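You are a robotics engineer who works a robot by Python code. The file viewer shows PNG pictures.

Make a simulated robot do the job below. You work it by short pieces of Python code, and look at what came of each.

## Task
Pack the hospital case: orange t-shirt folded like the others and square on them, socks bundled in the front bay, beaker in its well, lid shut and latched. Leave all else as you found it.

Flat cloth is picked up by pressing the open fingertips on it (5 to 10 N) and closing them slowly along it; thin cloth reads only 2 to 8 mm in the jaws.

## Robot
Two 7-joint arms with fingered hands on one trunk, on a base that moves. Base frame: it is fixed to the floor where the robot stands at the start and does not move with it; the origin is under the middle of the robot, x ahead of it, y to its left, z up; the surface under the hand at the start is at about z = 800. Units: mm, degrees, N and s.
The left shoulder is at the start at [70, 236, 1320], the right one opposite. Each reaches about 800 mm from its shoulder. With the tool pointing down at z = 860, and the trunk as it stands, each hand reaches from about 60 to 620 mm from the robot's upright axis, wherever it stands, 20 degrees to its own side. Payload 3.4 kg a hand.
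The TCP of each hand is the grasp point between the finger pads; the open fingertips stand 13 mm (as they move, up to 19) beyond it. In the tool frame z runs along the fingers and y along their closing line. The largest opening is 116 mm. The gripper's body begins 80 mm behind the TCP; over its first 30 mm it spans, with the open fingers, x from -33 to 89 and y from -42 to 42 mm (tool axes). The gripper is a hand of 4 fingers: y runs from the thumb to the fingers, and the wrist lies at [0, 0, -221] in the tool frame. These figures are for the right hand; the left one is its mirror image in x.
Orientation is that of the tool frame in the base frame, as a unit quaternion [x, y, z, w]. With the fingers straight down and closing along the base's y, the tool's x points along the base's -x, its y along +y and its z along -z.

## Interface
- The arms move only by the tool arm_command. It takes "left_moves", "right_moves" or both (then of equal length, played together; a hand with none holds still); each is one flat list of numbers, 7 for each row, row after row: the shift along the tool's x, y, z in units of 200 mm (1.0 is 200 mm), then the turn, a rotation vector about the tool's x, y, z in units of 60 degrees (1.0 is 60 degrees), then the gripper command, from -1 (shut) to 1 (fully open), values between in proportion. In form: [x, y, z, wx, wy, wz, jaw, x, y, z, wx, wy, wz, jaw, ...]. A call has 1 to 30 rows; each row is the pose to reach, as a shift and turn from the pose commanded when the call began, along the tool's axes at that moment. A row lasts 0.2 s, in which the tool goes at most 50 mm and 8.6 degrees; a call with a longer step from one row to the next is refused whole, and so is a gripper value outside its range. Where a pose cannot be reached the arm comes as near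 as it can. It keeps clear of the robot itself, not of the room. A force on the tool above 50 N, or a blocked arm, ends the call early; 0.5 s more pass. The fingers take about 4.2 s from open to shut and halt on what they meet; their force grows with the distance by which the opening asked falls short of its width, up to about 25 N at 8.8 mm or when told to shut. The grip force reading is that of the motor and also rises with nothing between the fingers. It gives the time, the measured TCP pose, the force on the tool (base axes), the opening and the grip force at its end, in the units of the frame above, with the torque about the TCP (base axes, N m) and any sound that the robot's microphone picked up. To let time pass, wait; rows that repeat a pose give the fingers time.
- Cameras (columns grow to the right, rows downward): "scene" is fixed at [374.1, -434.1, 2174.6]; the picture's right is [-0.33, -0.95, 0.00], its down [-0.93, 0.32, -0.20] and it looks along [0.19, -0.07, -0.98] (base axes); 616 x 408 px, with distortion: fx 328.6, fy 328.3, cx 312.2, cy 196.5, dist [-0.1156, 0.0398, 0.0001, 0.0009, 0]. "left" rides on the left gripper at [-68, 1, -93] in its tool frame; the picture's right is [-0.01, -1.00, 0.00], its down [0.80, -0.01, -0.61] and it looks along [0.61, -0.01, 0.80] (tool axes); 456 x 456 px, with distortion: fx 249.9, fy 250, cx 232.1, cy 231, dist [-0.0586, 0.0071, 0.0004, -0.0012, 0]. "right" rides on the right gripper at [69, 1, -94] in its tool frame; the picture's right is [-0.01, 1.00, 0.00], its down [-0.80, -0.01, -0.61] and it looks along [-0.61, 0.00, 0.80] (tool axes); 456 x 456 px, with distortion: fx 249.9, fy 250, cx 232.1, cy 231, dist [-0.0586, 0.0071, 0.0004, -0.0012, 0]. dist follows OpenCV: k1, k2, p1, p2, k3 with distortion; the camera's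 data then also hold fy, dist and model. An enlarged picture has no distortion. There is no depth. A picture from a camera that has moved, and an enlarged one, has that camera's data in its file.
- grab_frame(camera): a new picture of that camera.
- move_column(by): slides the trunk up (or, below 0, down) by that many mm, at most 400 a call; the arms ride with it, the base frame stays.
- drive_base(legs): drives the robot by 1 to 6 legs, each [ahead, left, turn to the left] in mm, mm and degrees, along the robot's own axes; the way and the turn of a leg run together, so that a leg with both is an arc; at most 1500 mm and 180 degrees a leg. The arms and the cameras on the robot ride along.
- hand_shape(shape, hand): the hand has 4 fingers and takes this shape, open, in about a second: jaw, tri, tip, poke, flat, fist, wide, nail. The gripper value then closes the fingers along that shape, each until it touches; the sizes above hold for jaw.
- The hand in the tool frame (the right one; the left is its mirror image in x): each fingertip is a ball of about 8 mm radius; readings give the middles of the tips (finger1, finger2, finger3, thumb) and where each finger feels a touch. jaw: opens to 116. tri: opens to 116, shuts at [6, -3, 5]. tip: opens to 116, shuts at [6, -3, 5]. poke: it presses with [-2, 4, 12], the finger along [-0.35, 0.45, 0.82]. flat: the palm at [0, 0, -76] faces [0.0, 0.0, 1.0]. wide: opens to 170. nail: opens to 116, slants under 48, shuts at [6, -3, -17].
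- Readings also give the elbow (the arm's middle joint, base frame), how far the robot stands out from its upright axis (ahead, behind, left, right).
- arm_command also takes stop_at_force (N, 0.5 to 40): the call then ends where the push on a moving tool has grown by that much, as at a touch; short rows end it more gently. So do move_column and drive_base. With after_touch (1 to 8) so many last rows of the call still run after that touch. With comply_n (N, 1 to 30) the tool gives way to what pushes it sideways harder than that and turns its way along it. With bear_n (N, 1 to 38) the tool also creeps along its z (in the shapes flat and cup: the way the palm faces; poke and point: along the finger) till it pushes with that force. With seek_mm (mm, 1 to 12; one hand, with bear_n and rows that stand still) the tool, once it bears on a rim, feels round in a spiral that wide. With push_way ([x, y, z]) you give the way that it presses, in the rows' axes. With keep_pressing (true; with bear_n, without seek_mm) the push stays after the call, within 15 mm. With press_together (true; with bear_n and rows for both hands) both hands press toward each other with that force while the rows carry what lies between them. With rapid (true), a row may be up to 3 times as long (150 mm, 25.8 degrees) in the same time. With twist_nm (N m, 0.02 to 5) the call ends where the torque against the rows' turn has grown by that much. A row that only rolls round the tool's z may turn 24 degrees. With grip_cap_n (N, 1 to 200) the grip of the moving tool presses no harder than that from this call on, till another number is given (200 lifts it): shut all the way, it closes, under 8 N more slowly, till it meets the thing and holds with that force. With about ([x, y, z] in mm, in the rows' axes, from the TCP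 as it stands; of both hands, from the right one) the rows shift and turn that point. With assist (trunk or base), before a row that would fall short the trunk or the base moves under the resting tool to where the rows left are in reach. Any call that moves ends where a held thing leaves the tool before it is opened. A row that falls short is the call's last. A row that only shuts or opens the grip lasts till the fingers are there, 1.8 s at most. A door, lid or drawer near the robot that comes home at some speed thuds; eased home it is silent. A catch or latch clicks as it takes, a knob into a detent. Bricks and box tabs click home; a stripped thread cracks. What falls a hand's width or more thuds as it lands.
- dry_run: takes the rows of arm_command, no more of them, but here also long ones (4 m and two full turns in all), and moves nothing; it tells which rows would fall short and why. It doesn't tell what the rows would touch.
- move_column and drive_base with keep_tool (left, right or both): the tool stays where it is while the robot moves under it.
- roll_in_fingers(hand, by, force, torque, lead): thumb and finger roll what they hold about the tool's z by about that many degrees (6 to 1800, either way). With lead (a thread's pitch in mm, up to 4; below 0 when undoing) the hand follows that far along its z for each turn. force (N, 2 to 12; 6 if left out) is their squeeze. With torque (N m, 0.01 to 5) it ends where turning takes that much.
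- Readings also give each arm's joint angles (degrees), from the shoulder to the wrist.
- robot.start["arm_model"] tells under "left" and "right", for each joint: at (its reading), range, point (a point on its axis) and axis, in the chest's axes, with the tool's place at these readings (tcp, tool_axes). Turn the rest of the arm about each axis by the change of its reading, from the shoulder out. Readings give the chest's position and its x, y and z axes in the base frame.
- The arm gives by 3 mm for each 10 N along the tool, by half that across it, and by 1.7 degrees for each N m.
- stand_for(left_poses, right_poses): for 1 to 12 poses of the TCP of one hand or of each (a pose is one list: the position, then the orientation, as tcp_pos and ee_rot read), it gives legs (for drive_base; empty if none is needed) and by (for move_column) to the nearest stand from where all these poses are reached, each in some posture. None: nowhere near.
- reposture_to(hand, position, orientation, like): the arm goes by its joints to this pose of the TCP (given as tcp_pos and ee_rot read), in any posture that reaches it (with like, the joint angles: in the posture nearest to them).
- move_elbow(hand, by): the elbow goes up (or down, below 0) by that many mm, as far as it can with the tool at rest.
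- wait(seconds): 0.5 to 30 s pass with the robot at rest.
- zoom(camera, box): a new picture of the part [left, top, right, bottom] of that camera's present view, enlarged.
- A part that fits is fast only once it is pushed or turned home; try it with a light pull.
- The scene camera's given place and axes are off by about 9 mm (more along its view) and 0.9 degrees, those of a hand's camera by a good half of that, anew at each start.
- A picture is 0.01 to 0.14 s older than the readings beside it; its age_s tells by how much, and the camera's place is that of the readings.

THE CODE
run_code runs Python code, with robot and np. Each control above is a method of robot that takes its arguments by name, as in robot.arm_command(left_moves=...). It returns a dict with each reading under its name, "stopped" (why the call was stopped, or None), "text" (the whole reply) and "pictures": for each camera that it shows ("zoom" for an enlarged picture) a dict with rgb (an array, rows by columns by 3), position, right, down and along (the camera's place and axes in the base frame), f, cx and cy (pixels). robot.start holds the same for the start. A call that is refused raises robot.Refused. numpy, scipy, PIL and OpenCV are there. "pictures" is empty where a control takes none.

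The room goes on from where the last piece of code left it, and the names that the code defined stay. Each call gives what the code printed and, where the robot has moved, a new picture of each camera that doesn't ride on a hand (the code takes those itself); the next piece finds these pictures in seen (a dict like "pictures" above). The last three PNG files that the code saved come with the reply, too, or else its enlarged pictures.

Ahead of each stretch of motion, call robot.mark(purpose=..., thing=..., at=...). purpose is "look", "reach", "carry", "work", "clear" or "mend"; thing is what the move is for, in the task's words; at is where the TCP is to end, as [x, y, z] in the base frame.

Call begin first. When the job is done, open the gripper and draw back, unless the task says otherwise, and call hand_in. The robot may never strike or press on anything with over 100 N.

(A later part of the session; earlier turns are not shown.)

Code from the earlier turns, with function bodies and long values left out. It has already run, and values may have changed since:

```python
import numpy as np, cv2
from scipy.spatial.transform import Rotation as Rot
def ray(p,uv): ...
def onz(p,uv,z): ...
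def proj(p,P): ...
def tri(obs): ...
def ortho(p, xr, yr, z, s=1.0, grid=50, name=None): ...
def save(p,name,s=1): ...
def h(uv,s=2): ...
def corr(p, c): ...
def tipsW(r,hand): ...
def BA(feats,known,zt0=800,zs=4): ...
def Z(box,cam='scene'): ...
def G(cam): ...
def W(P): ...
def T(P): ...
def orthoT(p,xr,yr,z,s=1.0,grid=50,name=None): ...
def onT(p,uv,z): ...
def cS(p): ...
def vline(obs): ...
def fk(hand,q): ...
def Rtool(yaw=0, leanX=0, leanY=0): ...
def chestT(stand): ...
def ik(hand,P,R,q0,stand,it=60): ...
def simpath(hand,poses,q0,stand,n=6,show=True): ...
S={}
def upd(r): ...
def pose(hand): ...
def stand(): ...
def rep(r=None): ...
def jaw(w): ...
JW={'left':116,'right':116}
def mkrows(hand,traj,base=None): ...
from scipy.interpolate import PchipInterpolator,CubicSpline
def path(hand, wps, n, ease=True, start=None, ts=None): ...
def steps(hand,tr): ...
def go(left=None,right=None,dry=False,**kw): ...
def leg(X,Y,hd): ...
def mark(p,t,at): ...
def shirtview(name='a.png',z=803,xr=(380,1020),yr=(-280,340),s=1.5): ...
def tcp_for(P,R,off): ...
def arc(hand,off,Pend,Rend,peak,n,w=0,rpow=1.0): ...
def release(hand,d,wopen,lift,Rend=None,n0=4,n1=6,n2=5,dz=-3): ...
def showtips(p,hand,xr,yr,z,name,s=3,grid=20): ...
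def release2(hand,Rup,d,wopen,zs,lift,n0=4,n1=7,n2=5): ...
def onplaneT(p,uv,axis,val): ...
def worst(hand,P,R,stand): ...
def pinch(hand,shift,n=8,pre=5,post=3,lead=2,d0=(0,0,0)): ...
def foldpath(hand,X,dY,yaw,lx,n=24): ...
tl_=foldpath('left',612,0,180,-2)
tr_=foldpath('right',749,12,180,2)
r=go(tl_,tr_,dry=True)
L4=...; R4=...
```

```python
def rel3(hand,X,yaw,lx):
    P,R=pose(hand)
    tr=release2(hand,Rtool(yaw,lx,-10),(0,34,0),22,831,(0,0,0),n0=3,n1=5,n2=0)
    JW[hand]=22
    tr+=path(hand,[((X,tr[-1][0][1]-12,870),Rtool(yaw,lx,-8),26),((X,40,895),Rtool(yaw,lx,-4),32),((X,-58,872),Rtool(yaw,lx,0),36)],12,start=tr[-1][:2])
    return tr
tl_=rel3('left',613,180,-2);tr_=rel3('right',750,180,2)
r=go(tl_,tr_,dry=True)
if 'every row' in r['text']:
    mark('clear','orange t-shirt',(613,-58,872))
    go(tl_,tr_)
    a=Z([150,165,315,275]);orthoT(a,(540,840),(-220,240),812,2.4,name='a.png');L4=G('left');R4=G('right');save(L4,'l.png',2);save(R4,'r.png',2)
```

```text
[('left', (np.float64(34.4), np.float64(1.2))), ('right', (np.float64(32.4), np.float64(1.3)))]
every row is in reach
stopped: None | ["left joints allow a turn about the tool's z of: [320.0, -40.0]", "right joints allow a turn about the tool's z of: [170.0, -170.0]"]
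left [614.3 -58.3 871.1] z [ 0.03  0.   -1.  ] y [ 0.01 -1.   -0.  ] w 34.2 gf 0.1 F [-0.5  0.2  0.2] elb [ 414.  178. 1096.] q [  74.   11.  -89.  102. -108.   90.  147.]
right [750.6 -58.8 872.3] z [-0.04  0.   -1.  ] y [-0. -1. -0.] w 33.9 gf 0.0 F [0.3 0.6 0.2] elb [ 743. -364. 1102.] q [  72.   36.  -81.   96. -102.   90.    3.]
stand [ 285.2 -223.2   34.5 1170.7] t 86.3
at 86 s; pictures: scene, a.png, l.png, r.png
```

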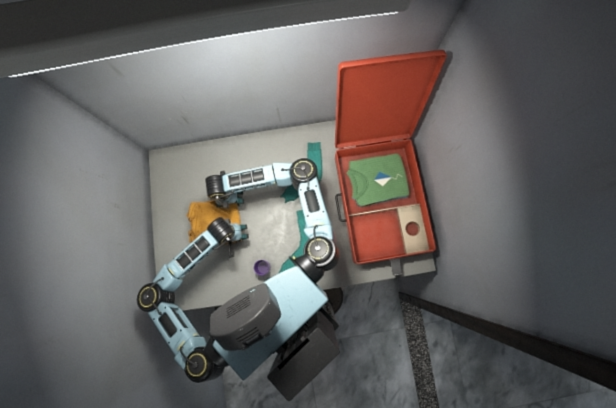

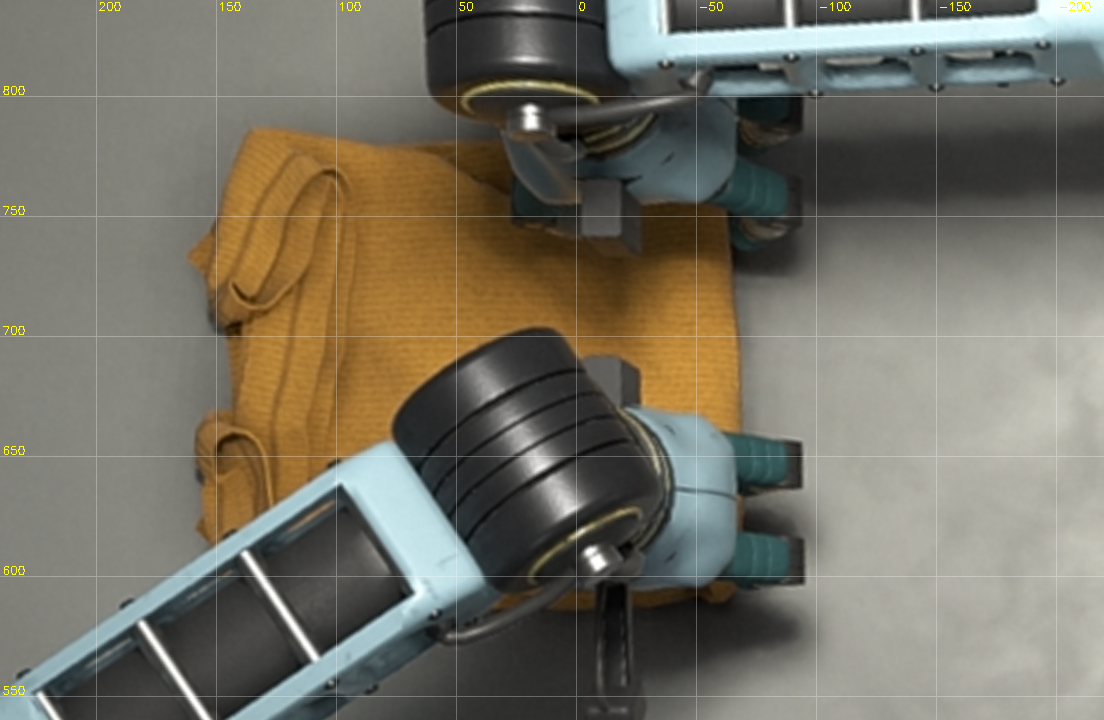

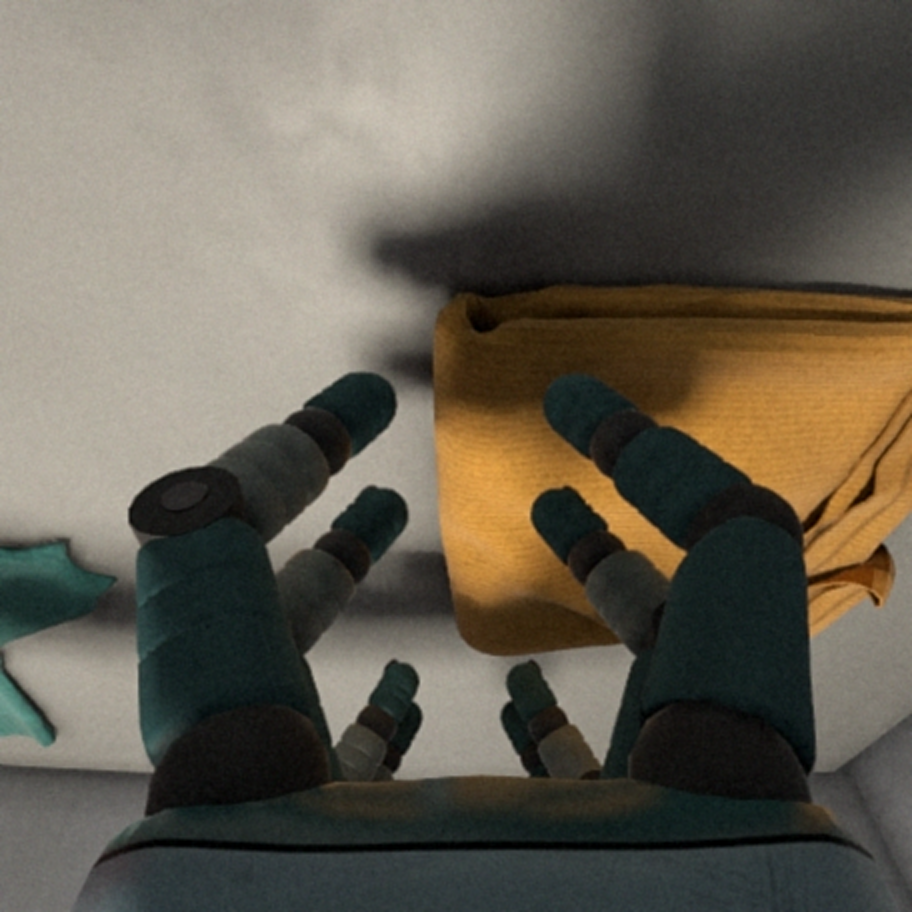

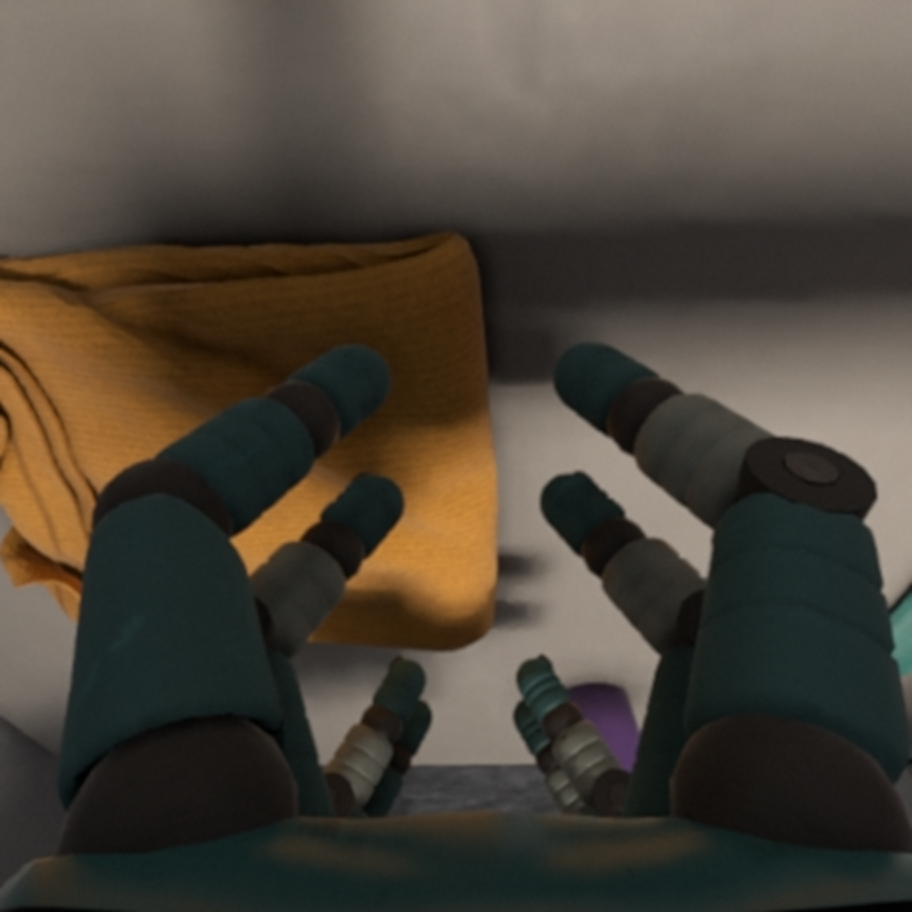

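```python
showtips(L4,'left',(560,740),(-140,60),813,'l.png');showtips(R4,'right',(660,840),(-140,60),813,'r.png')
print('corner near',T(tri([(L4,h((440,312))),(R4,h((484,636)))])[0]),'far',T(tri([(L4,h((470,648))),(R4,h((468,238)))])[0]))
```

```text
corner near [592.29 -65.92 820.65] far [786.84 -55.56 820.37]
at 86 s; pictures: l.png, r.png
```

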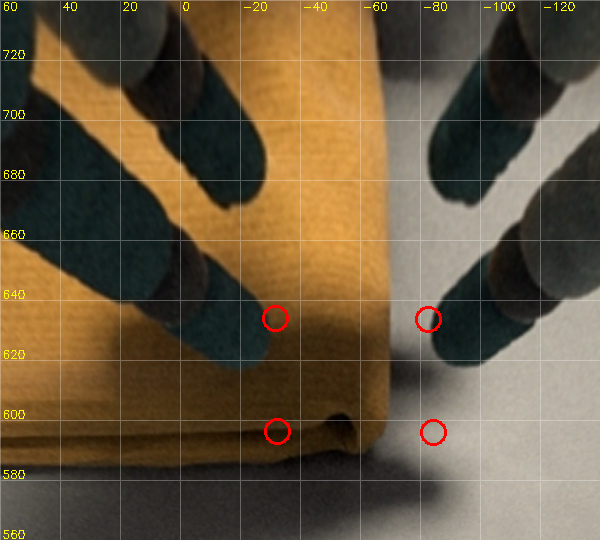

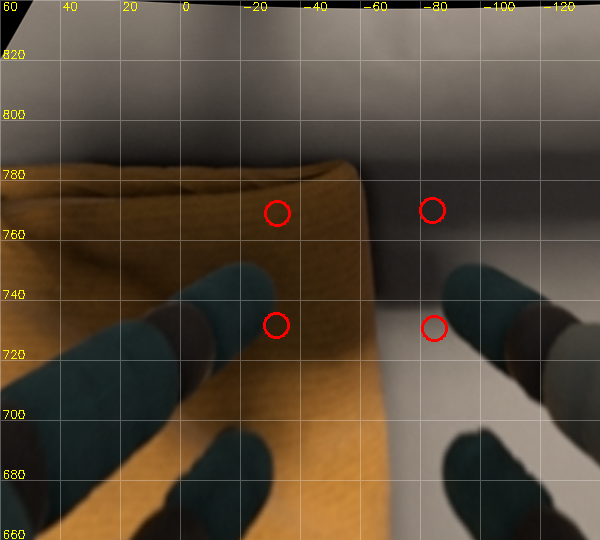

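```python
mark('reach','orange t-shirt fold',(624,-48,818))
tl_=path('left',[((624,-56,832),Rtool(180,-2,-5),36)],5)
tr_=path('right',[((750,-50,832),Rtool(183,2,-5),36)],5)
go(tl_,tr_)
r=go(left=pinch('left',(0,16,0),n=10,lead=2,pre=8),right=pinch('right',(0,16,0),n=10,lead=2,pre=8),bear_n=9)
print(S['left_fingertips'],S['right_fingertips'])
a=Z([150,165,315,275]);orthoT(a,(540,840),(-220,240),812,2.4,name='a.png');L4=G('left');R4=G('right');save(L4,'l.png',2);save(R4,'r.png',2)
```

```text
stopped: None | ["left joints allow a turn about the tool's z of: [320.0, -50.0]", "right joints allow a turn about the tool's z of: [180.0, -170.0]"]
left [623.9 -56.3 832.6] z [ 0.04  0.09 -1.  ] y [ 0.   -1.   -0.09] w 34.2 gf 0.0 F [-0.5 -0.8 -0.2] elb [ 423.  160. 1085.] q [  72.    6.  -94.   96. -113.   89.  147.]
right [749.6 -49.  831.7] z [-0.03  0.08 -1.  ] y [ 0.05 -0.99 -0.09] w 33.9 gf 0.0 F [0.1 0.2 0.2] elb [ 738. -372. 1085.] q [  68.   37.  -82.   95. -107.   81.   -1.]
stand [ 285.2 -223.3   34.5 1170.7] t 88.2
stopped: None | ["left joints allow a turn about the tool's z of: [320.0, -60.0]", "right joints allow a turn about the tool's z of: [180.0, -170.0]"]
left [624.5 -39.6 817.5] z [ 0.04  0.09 -1.  ] y [ 0.   -1.   -0.09] w 17.1 gf 25.5 F [ 0.8 -3.   8.5] elb [ 415.  168. 1081.] q [  71.    9.  -96.   95. -114.   86.  144.]
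right [749.4 -32.6 817.9] z [-0.03  0.09 -1.  ] y [ 0.06 -0.99 -0.09] w 16.8 gf 25.4 F [-0.6 -2.8  8.5] elb [ 735. -354. 1078.] q [  67.   33.  -83.   90. -108.   79.   -2.]
stand [ 283.4 -225.    34.5 1170.8] t 93.0
[[-18.7, 6.9, 0.0], [18.9, 9.2, 1.4], [19.4, -11.8, 1.9], [-19.4, -11.1, 1.9]] [[18.9, 7.8, 1.5], [-18.7, 9.6, 2.5], [-19.0, -11.0, 1.3], [17.9, -10.2, 1.5]]
at 95 s; pictures: scene, a.png, l.png, r.png
```

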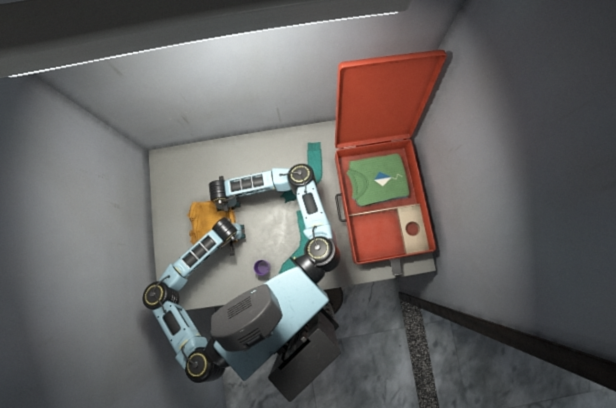

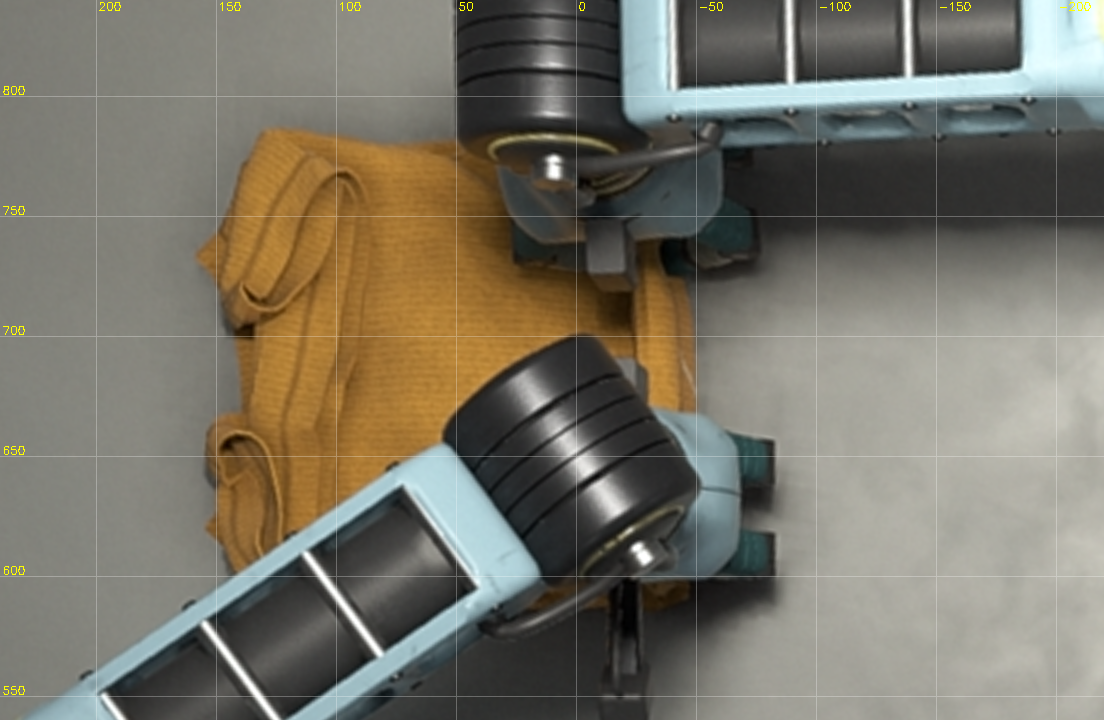

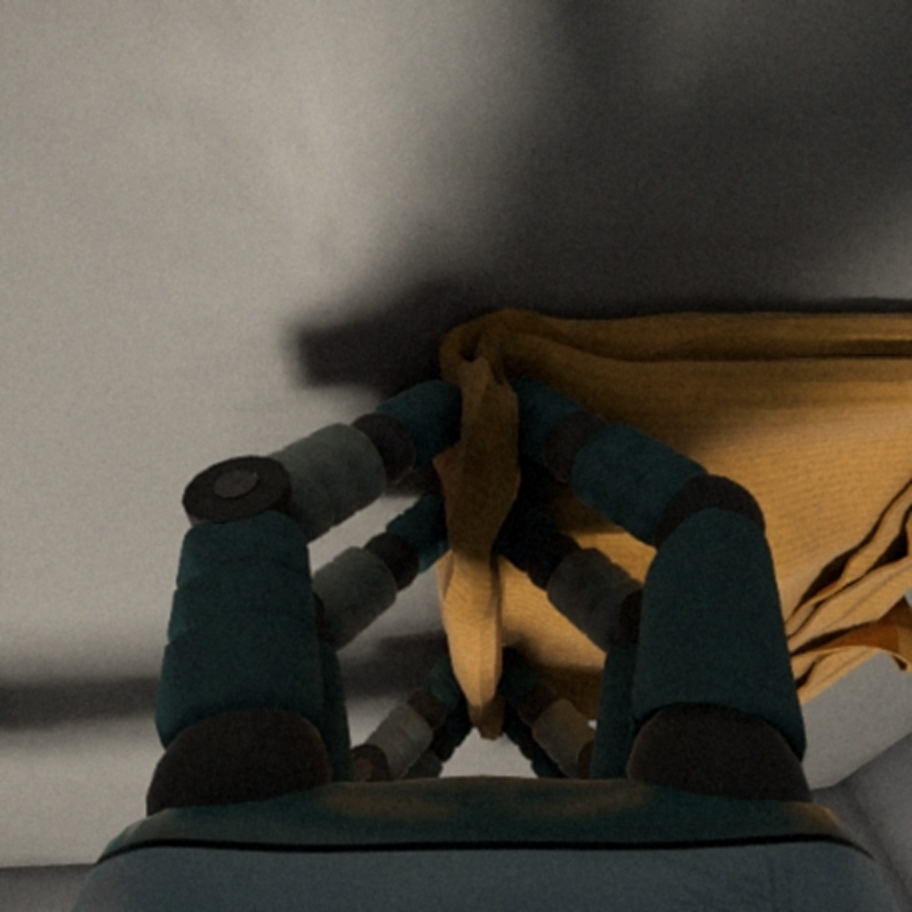

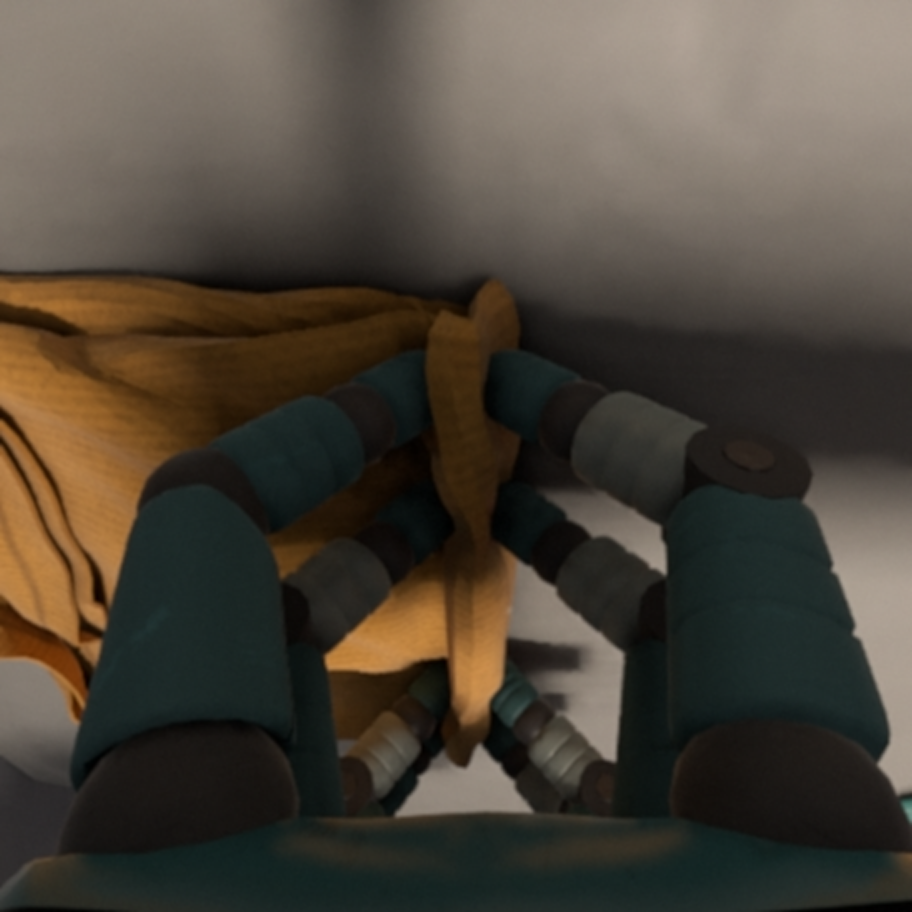

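```python
HS=63.0
def pair(mid,psi,lean,roll=0,splay=2,w=0):
    # psi: direction left hand -> right hand in the table frame; lean>0: wrists toward the chest side; roll>0: wrists toward the right hand
    Rz=Rot.from_euler('z',psi,degrees=True);mid=np.array(mid,float)
    return (mid+Rz.apply([-HS,0,0]),Rz*Rtool(180,-splay+roll,-lean),w),(mid+Rz.apply([HS,0,0]),Rz*Rtool(180,splay+roll,-lean),w)
def pairpath(keys,n,ease=0.55,ts=None):
    K=np.array([list(k[0])+list(k[1:]) for k in keys],float)
    if ts is None:
        d=np.linalg.norm(np.diff(K[:,:3],axis=0),axis=1)+2.5*np.abs(np.diff(K[:,3]))+1;t=np.concatenate([[0],np.cumsum(d)]);t/=t[-1]
    else: t=ts
    f=PchipInterpolator(t,K);u=np.linspace(0,1,n+1)[1:];u=u-ease*np.sin(2*np.pi*u)/(2*np.pi)
    out=[pair(k[:3],*k[3:]) for k in f(u)]
    return [o[0] for o in out],[o[1] for o in out]
def midnow():
    a,b=pose('left')[0],pose('right')[0];d=b-a;return (a+b)/2,np.degrees(np.arctan2(d[1],d[0]))
mark('carry','orange t-shirt',(687,0,1100))
r=upd(robot.move_column(by=80));rep(r)
m,psi=midnow();print(m,psi)
tl_,tr_=pairpath([(m,psi,5,0),((687,-8,1000),psi,7,0),((685,25,1095),psi,10,0)],16)
r=go(tl_,tr_,dry=True)
if 'every row' in r['text'] and S['stopped'] is None:
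    go(tl_,tr_)
a=Z([150,150,315,285]);save(a,'a.png',2);L4=G('left');R4=G('right');save(L4,'l.png',2);save(R4,'r.png',2)
```

```text
stopped: None | []
left [623.9 -37.8 893.2] z [ 0.04  0.09 -1.  ] y [ 0.   -1.   -0.09] w 16.5 gf 24.5 F [-1.  -0.7 -1.1] elb [ 414.  169. 1158.] q [  71.    9.  -96.   96. -114.   86.  144.]
right [749.3 -31.6 894.2] z [-0.03  0.08 -1.  ] y [ 0.06 -0.99 -0.09] w 16.5 gf 24.6 F [-0.5  0.1 -1. ] elb [ 734. -353. 1156.] q [  67.   33.  -83.   90. -108.   79.   -2.]
stand [ 285.1 -223.    34.5 1249.5] t 96.7
[686.62 -34.69 893.7 ] 2.799527190670365
[('left', (np.float64(20.1), np.float64(2.9))), ('right', (np.float64(20.1), np.float64(0.6)))]
every row is in reach
stopped: None | ["left joints allow a turn about the tool's z of: [310.0, -30.0]", "right joints allow a turn about the tool's z of: [170.0, -170.0]"]
left [ 622.5   22.8 1094.9] z [ 0.03  0.17 -0.98] y [ 0.05 -0.98 -0.17] w 16.2 gf 25.4 F [-0.5 -0.7 -0.7] elb [ 402.  201. 1294.] q [ 99.  16. -88. 102. -88. 100. 143.]
right [ 748.1   28.3 1095.4] z [-0.04  0.17 -0.98] y [ 0.04 -0.98 -0.17] w 16.5 gf 25.0 F [-0.8  0.1 -1. ] elb [ 742. -305. 1236.] q [ 85.  25. -71.  85. -95.  96.   1.]
stand [ 285.3 -222.3   34.5 1250.6] t 100.4
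at 102 s; pictures: scene, a.png, l.png, r.png
```

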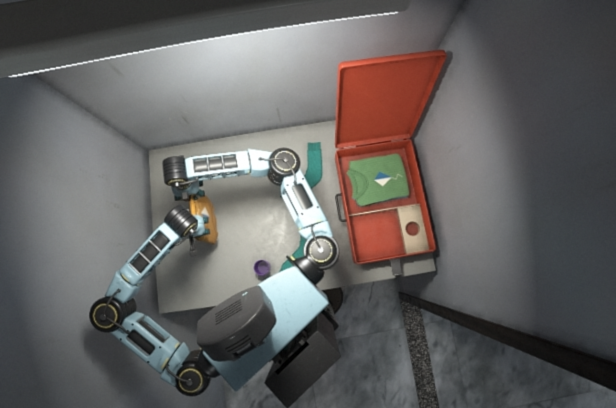

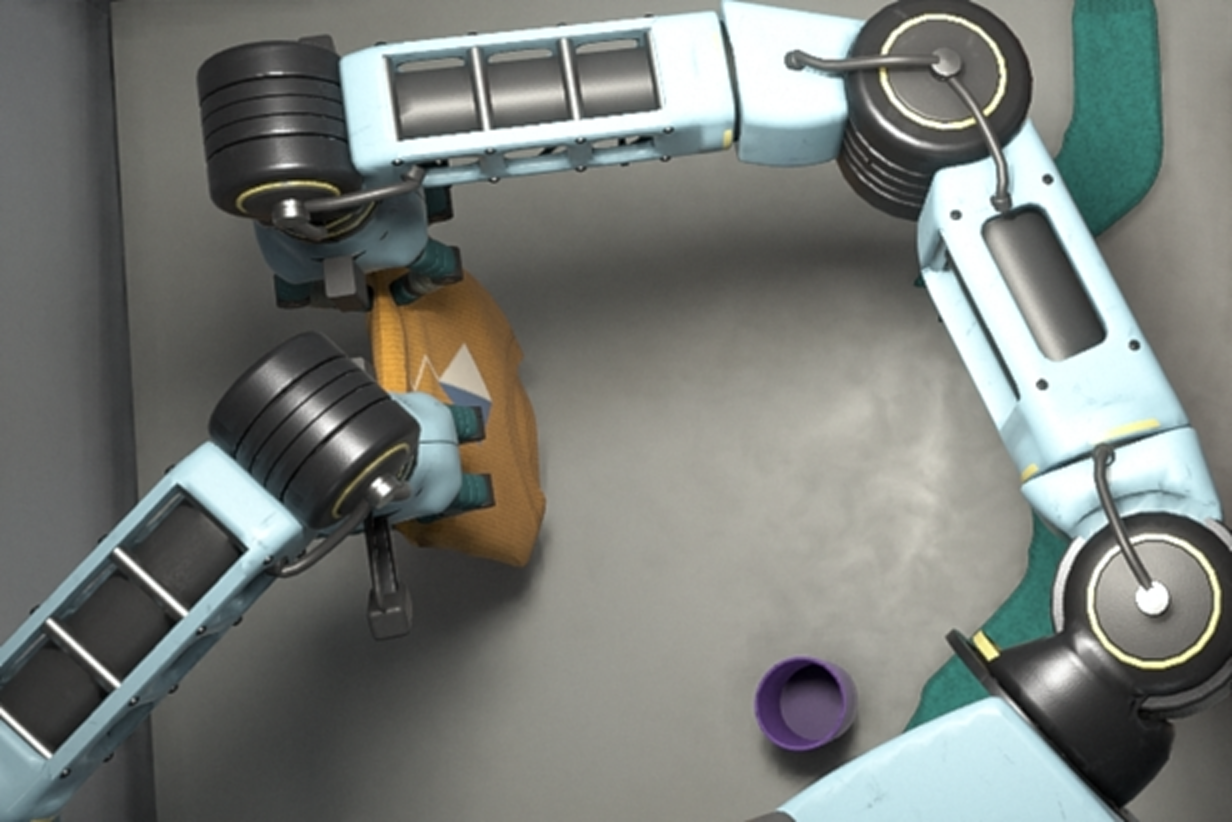

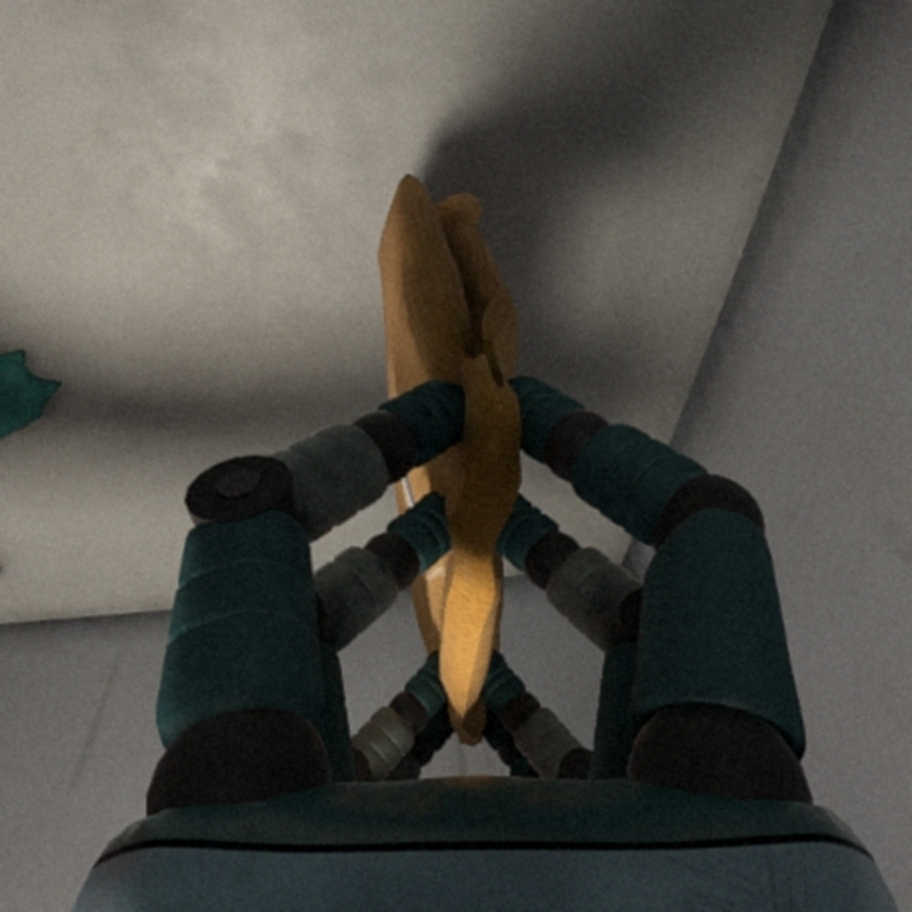

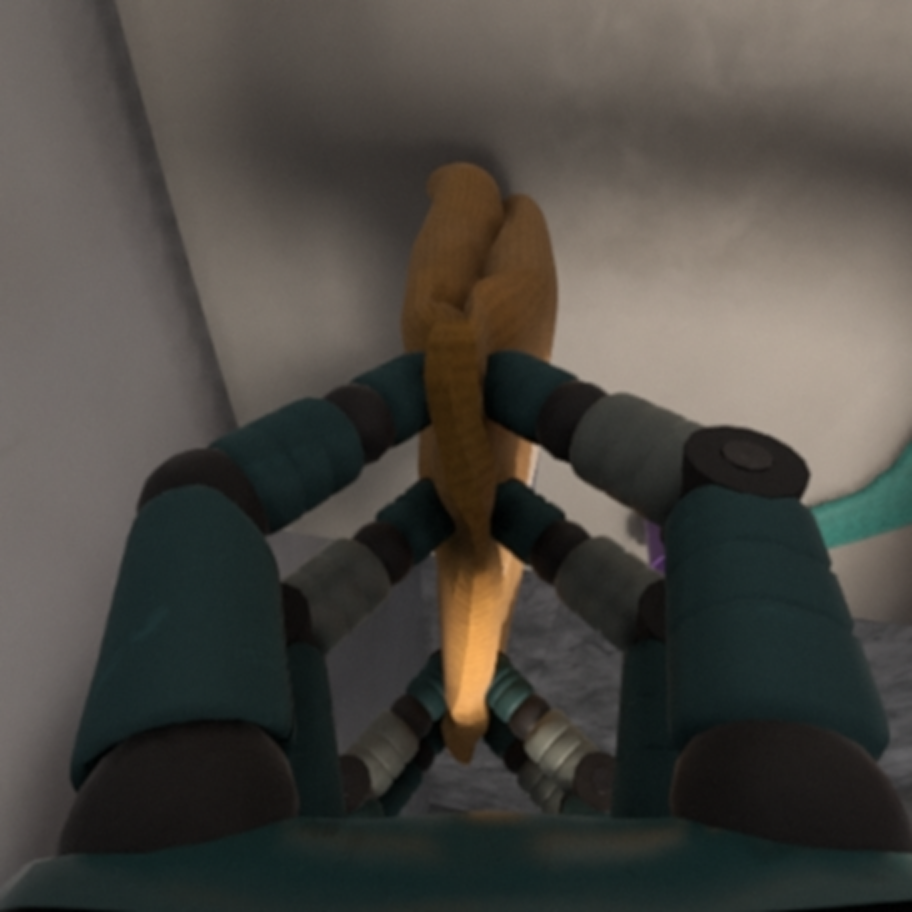

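```python
def loc2T(p,sd): return np.array([sd[0],sd[1],0])+Rot.from_euler('z',sd[2],degrees=True).apply(p)
sdA=stand();sdB=(280,-362,-45,1250)
for yy in (80,100):
  for sd in (sdA,sdB):
    l,r_=pair(loc2T((480,yy,1145),sd),sd[2]-95,15)
    print(yy,l[0].round(),r_[0].round(),worst('left',l[0],l[1],sd),'|',worst('right',r_[0],r_[1],sd))
for k in [((756,-560,1130),-180,15,0),((756,-545,1065),-180,15,3),((756,-650,940),-180,22,8),((756,-760,862),-180,30,10)]:
    l,r_=pair(*k);print(k,worst('left',l[0],l[1],sdB),'|',worst('right',r_[0],r_[1],sdB))
```

```text
80 [ 604.  171. 1145.] [ 666.   61. 1145.] d 384 elbY -130..274 wristlocal [426. 157. 108.] | d 442 elbY -270..-117 wristlocal [414.  17. 108.]
80 [ 724. -604. 1145.] [ 628. -685. 1145.] d 384 elbY -509..-255 wristlocal [426. 157. 109.] | d 442 elbY -794..-424 wristlocal [414.  17. 109.]
100 [ 593.  187. 1145.] [ 655.   77. 1145.] d 380 elbY -120..279 wristlocal [426. 177. 108.] | d 453 elbY -253..-117 wristlocal [414.  37. 108.]
100 [ 738. -590. 1145.] [ 642. -671. 1145.] d 381 elbY -511..-239 wristlocal [426. 177. 109.] | d 453 elbY -782..-424 wristlocal [414.  37. 109.]
((756, -560, 1130), -180, 15, 0) d 430 elbY -516..-206 wristlocal [483. 289.  94.] | d 537 elbY -651..-434 wristlocal [383. 189.  94.]
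((756, -545, 1065), -180, 15, 3) d 402 elbY -519..-187 wristlocal [464. 292.  29.] | d 520 elbY -662..-410 wristlocal [364. 192.  28.]
((756, -650, 940), -180, 22, 8) d 454 elbY -519..-265 wristlocal [ 507.  222. -106.] | d 505 elbY -715..-431 wristlocal [ 408.  122. -108.]
((756, -760, 862), -180, 30, 10) d 538 elbY -506..-364 wristlocal [ 561.  159. -198.] | d 532 elbY -727..-497 wristlocal [ 462.   59. -201.]
at 102 s; pictures: none, as the robot has not moved
```

```python
m,psi=midnow()
tgt=loc2T((510,70,1148),sdA)
for sd in (sdA,sdB):
    l,r_=pair(loc2T((510,70,1148),sd),sd[2]-95,15);print(worst('left',l[0],l[1],sd),'|',worst('right',r_[0],r_[1],sd))
tl_,tr_=pairpath([(m,psi,10,0),(tgt,sdA[2]-95,15,0)],14)
r=go(tl_,tr_,dry=True)
if 'every row' in r['text']:
    mark('carry','orange t-shirt',(756,-545,1140))
    r=go(tl_,tr_)
    if r['stopped'] is None:
        print(leg(280,-362,-45))
```

```text
d 415 elbY -112..266 wristlocal [456. 147. 111.] | d 461 elbY -267..-109 wristlocal [444.   7. 111.]
d 415 elbY -513..-281 wristlocal [456. 147. 112.] | d 461 elbY -794..-451 wristlocal [444.   7. 112.]
[('left', (np.float64(18.6), np.float64(6.9))), ('right', (np.float64(9.6), np.float64(6.9)))]
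every row is in reach
stopped: None | ["left joints allow a turn about the tool's z of: [220.0, -110.0]", "right joints allow a turn about the tool's z of: [100.0, -250.0]"]
left [ 635.1  178.4 1148.3] z [ 0.24  0.1  -0.96] y [-0.84 -0.48 -0.26] w 16.2 gf 24.6 F [-0.8 -0.7 -1.4] elb [ 303.  265. 1292.] q [100.  41. -82. 101. -91.  92.  55.]
right [ 696.6   68.8 1148.2] z [ 0.21  0.16 -0.96] y [-0.84 -0.47 -0.26] w 16.2 gf 25.1 F [-0.4  0.7 -1. ] elb [ 719. -252. 1275.] q [  94.   13.  -74.   87. -102.  102.   77.]
stand [ 284.8 -221.5   34.5 1249.9] t 106.1
[8.715316333104296, -152.29377716103218, -79.54032515141466]
at 106 s; pictures: scene
```

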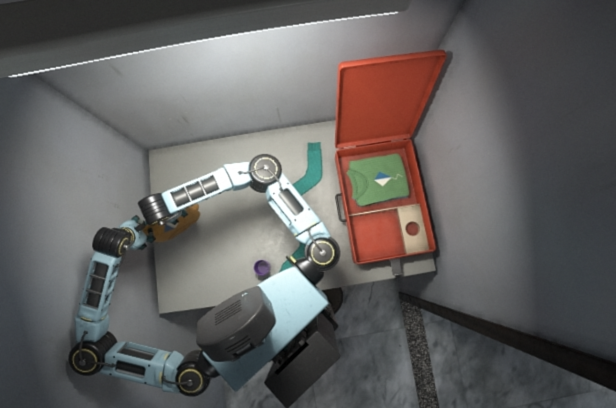

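```python
r=upd(robot.drive_base(legs=[leg(280,-330,-45)]));rep(r)
a=Z([300,120,450,300]);save(a,'a.png',2);L4=G('left');R4=G('right');save(L4,'l.png',2);save(R4,'r.png',2)
```

```text
stopped: None | []
left [ 741.7 -601.4 1148.4] z [ 0.14 -0.22 -0.97] y [-0.63  0.74 -0.26] w 16.0 gf 24.3 F [-0.5  0.1 -1.6] elb [ 765. -259. 1292.] q [100.  41. -82. 101. -91.  92.  55.]
right [ 645.6 -682.8 1147.6] z [ 0.2  -0.18 -0.96] y [-0.62  0.74 -0.26] w 16.0 gf 25.0 F [ 0.3  0.9 -1.2] elb [ 335. -765. 1274.] q [  94.   13.  -74.   88. -102.  101.   77.]
stand [ 283.3 -332.5  -44.6 1249.9] t 110.3
at 112 s; pictures: scene, a.png, l.png, r.png
```

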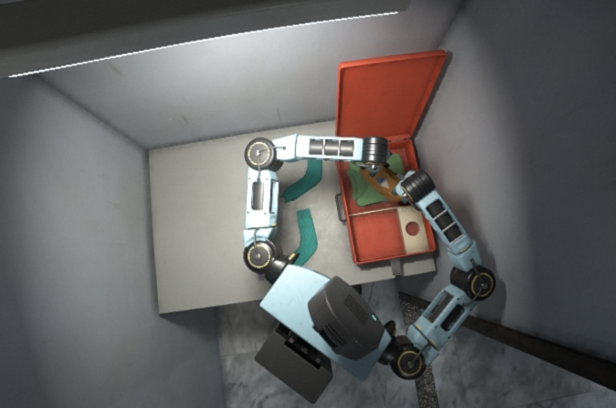

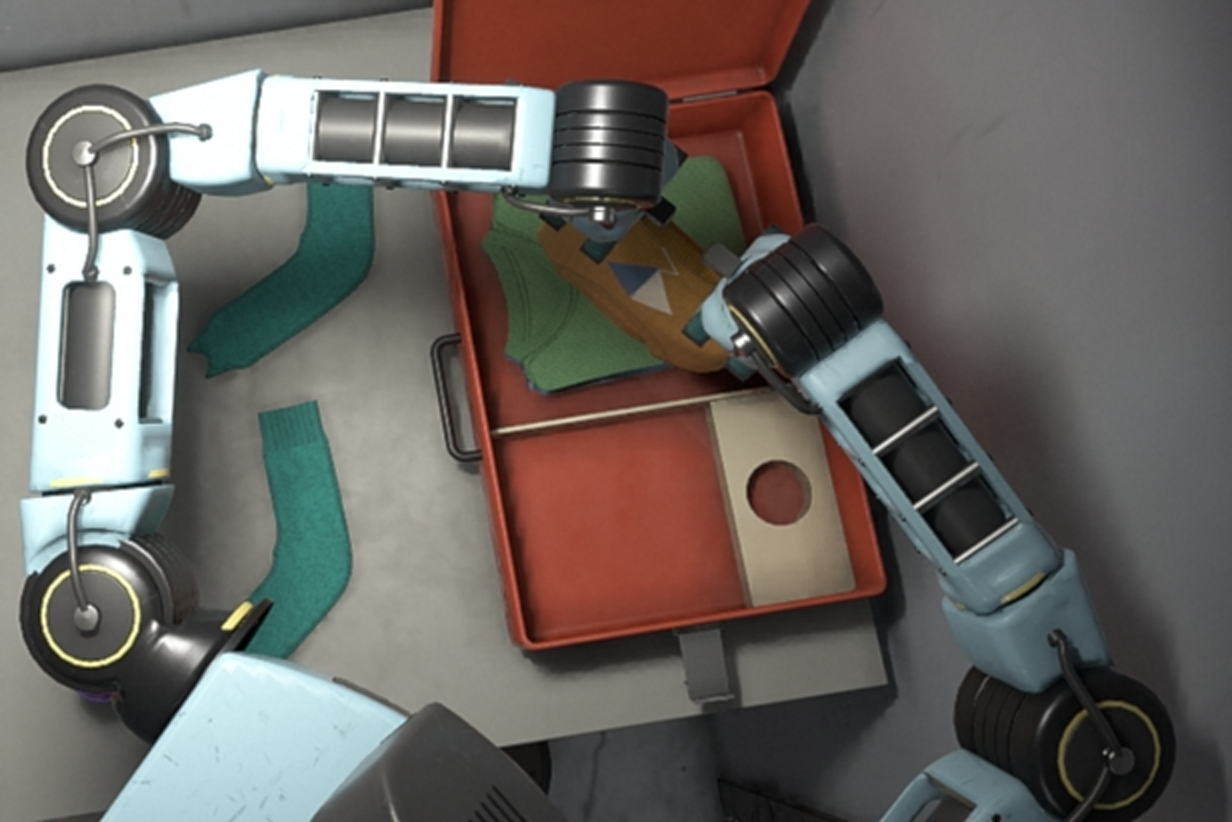

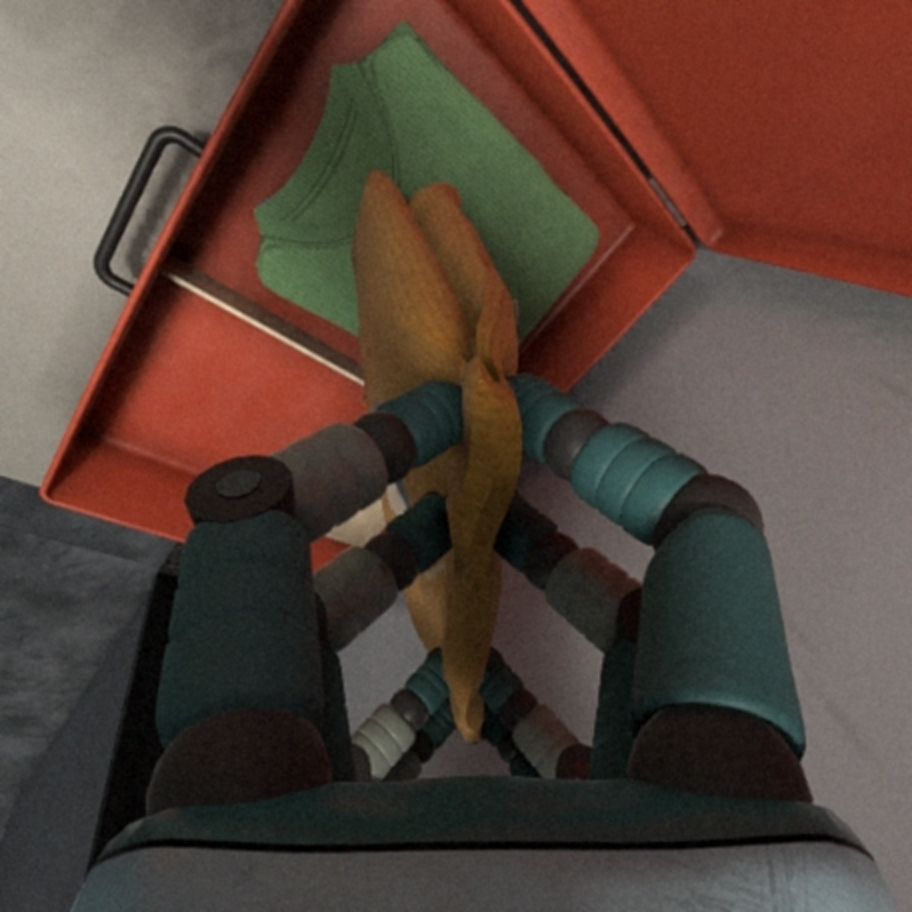

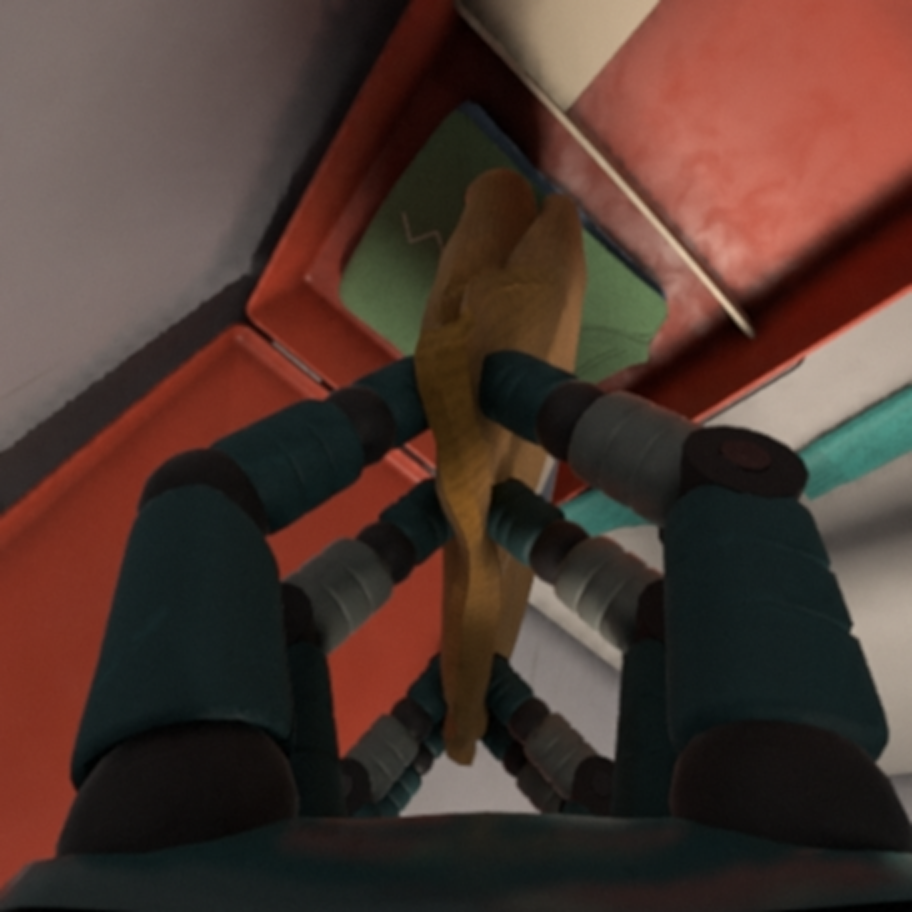

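```python
m,psi=midnow();print(m,psi)
tl_,tr_=pairpath([(m,psi,15,0),((748,-568,1135),-174,15,2),((756,-556,1100),-180,15,4)],12)
r=go(tl_,tr_,dry=True)
sd=stand()
for k in [((756,-556,1100),-180,15,4),((759,-767,863),-180,33,9)]:
    l,r_=pair(*k);print(k,worst('left',l[0],l[1],sd),'|',worst('right',r_[0],r_[1],sd),'cam',l[0]+l[1].apply([-89,0,-94]))
if 'every row' in r['text']:
    go(tl_,tr_)
    a=Z([300,120,450,300]);save(a,'a.png',2);L4=G('left');R4=G('right');save(L4,'l.png',2);save(R4,'r.png',2)
```

```text
[ 693.66 -642.1  1148.  ] -139.74368702882086
[('left', (np.float64(12.9), np.float64(5.4))), ('right', (np.float64(18.6), np.float64(5.4)))]
every row is in reach
((756, -556, 1100), -180, 15, 4) d 428 elbY -488..-197 wristlocal [490. 255.  64.] | d 510 elbY -663..-388 wristlocal [389. 155.  63.] cam [ 904.7  -531.27 1193.81]
((759, -767, 863), -180, 33, 9) d 564 elbY -462..-374 wristlocal [ 583.  139. -203.] | d 539 elbY -700..-491 wristlocal [ 483.   40. -205.] cam [ 899.52 -712.89  951.43]
stopped: None | ["left joints allow a turn about the tool's z of: [170.0, -170.0]", "right joints allow a turn about the tool's z of: [40.0, -290.0]"]
left [ 819.3 -555.6 1099.8] z [ 0.03 -0.26 -0.97] y [ 0.    0.97 -0.26] w 16.0 gf 24.5 F [-1.   0.6 -0.9] elb [ 771. -200. 1260.] q [ 92.  54. -81.  97. -89.  85.  -2.]
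right [ 693.5 -555.2 1099.9] z [ 0.1  -0.26 -0.96] y [ 0.01  0.97 -0.26] w 15.7 gf 24.6 F [ 0.6  0.1 -1.1] elb [ 412. -663. 1296.] q [100. -14. -89.  69. -96.  97. 127.]
stand [ 284.7 -330.9  -44.6 1249.9] t 116.3
at 117 s; pictures: scene, a.png, l.png, r.png
```

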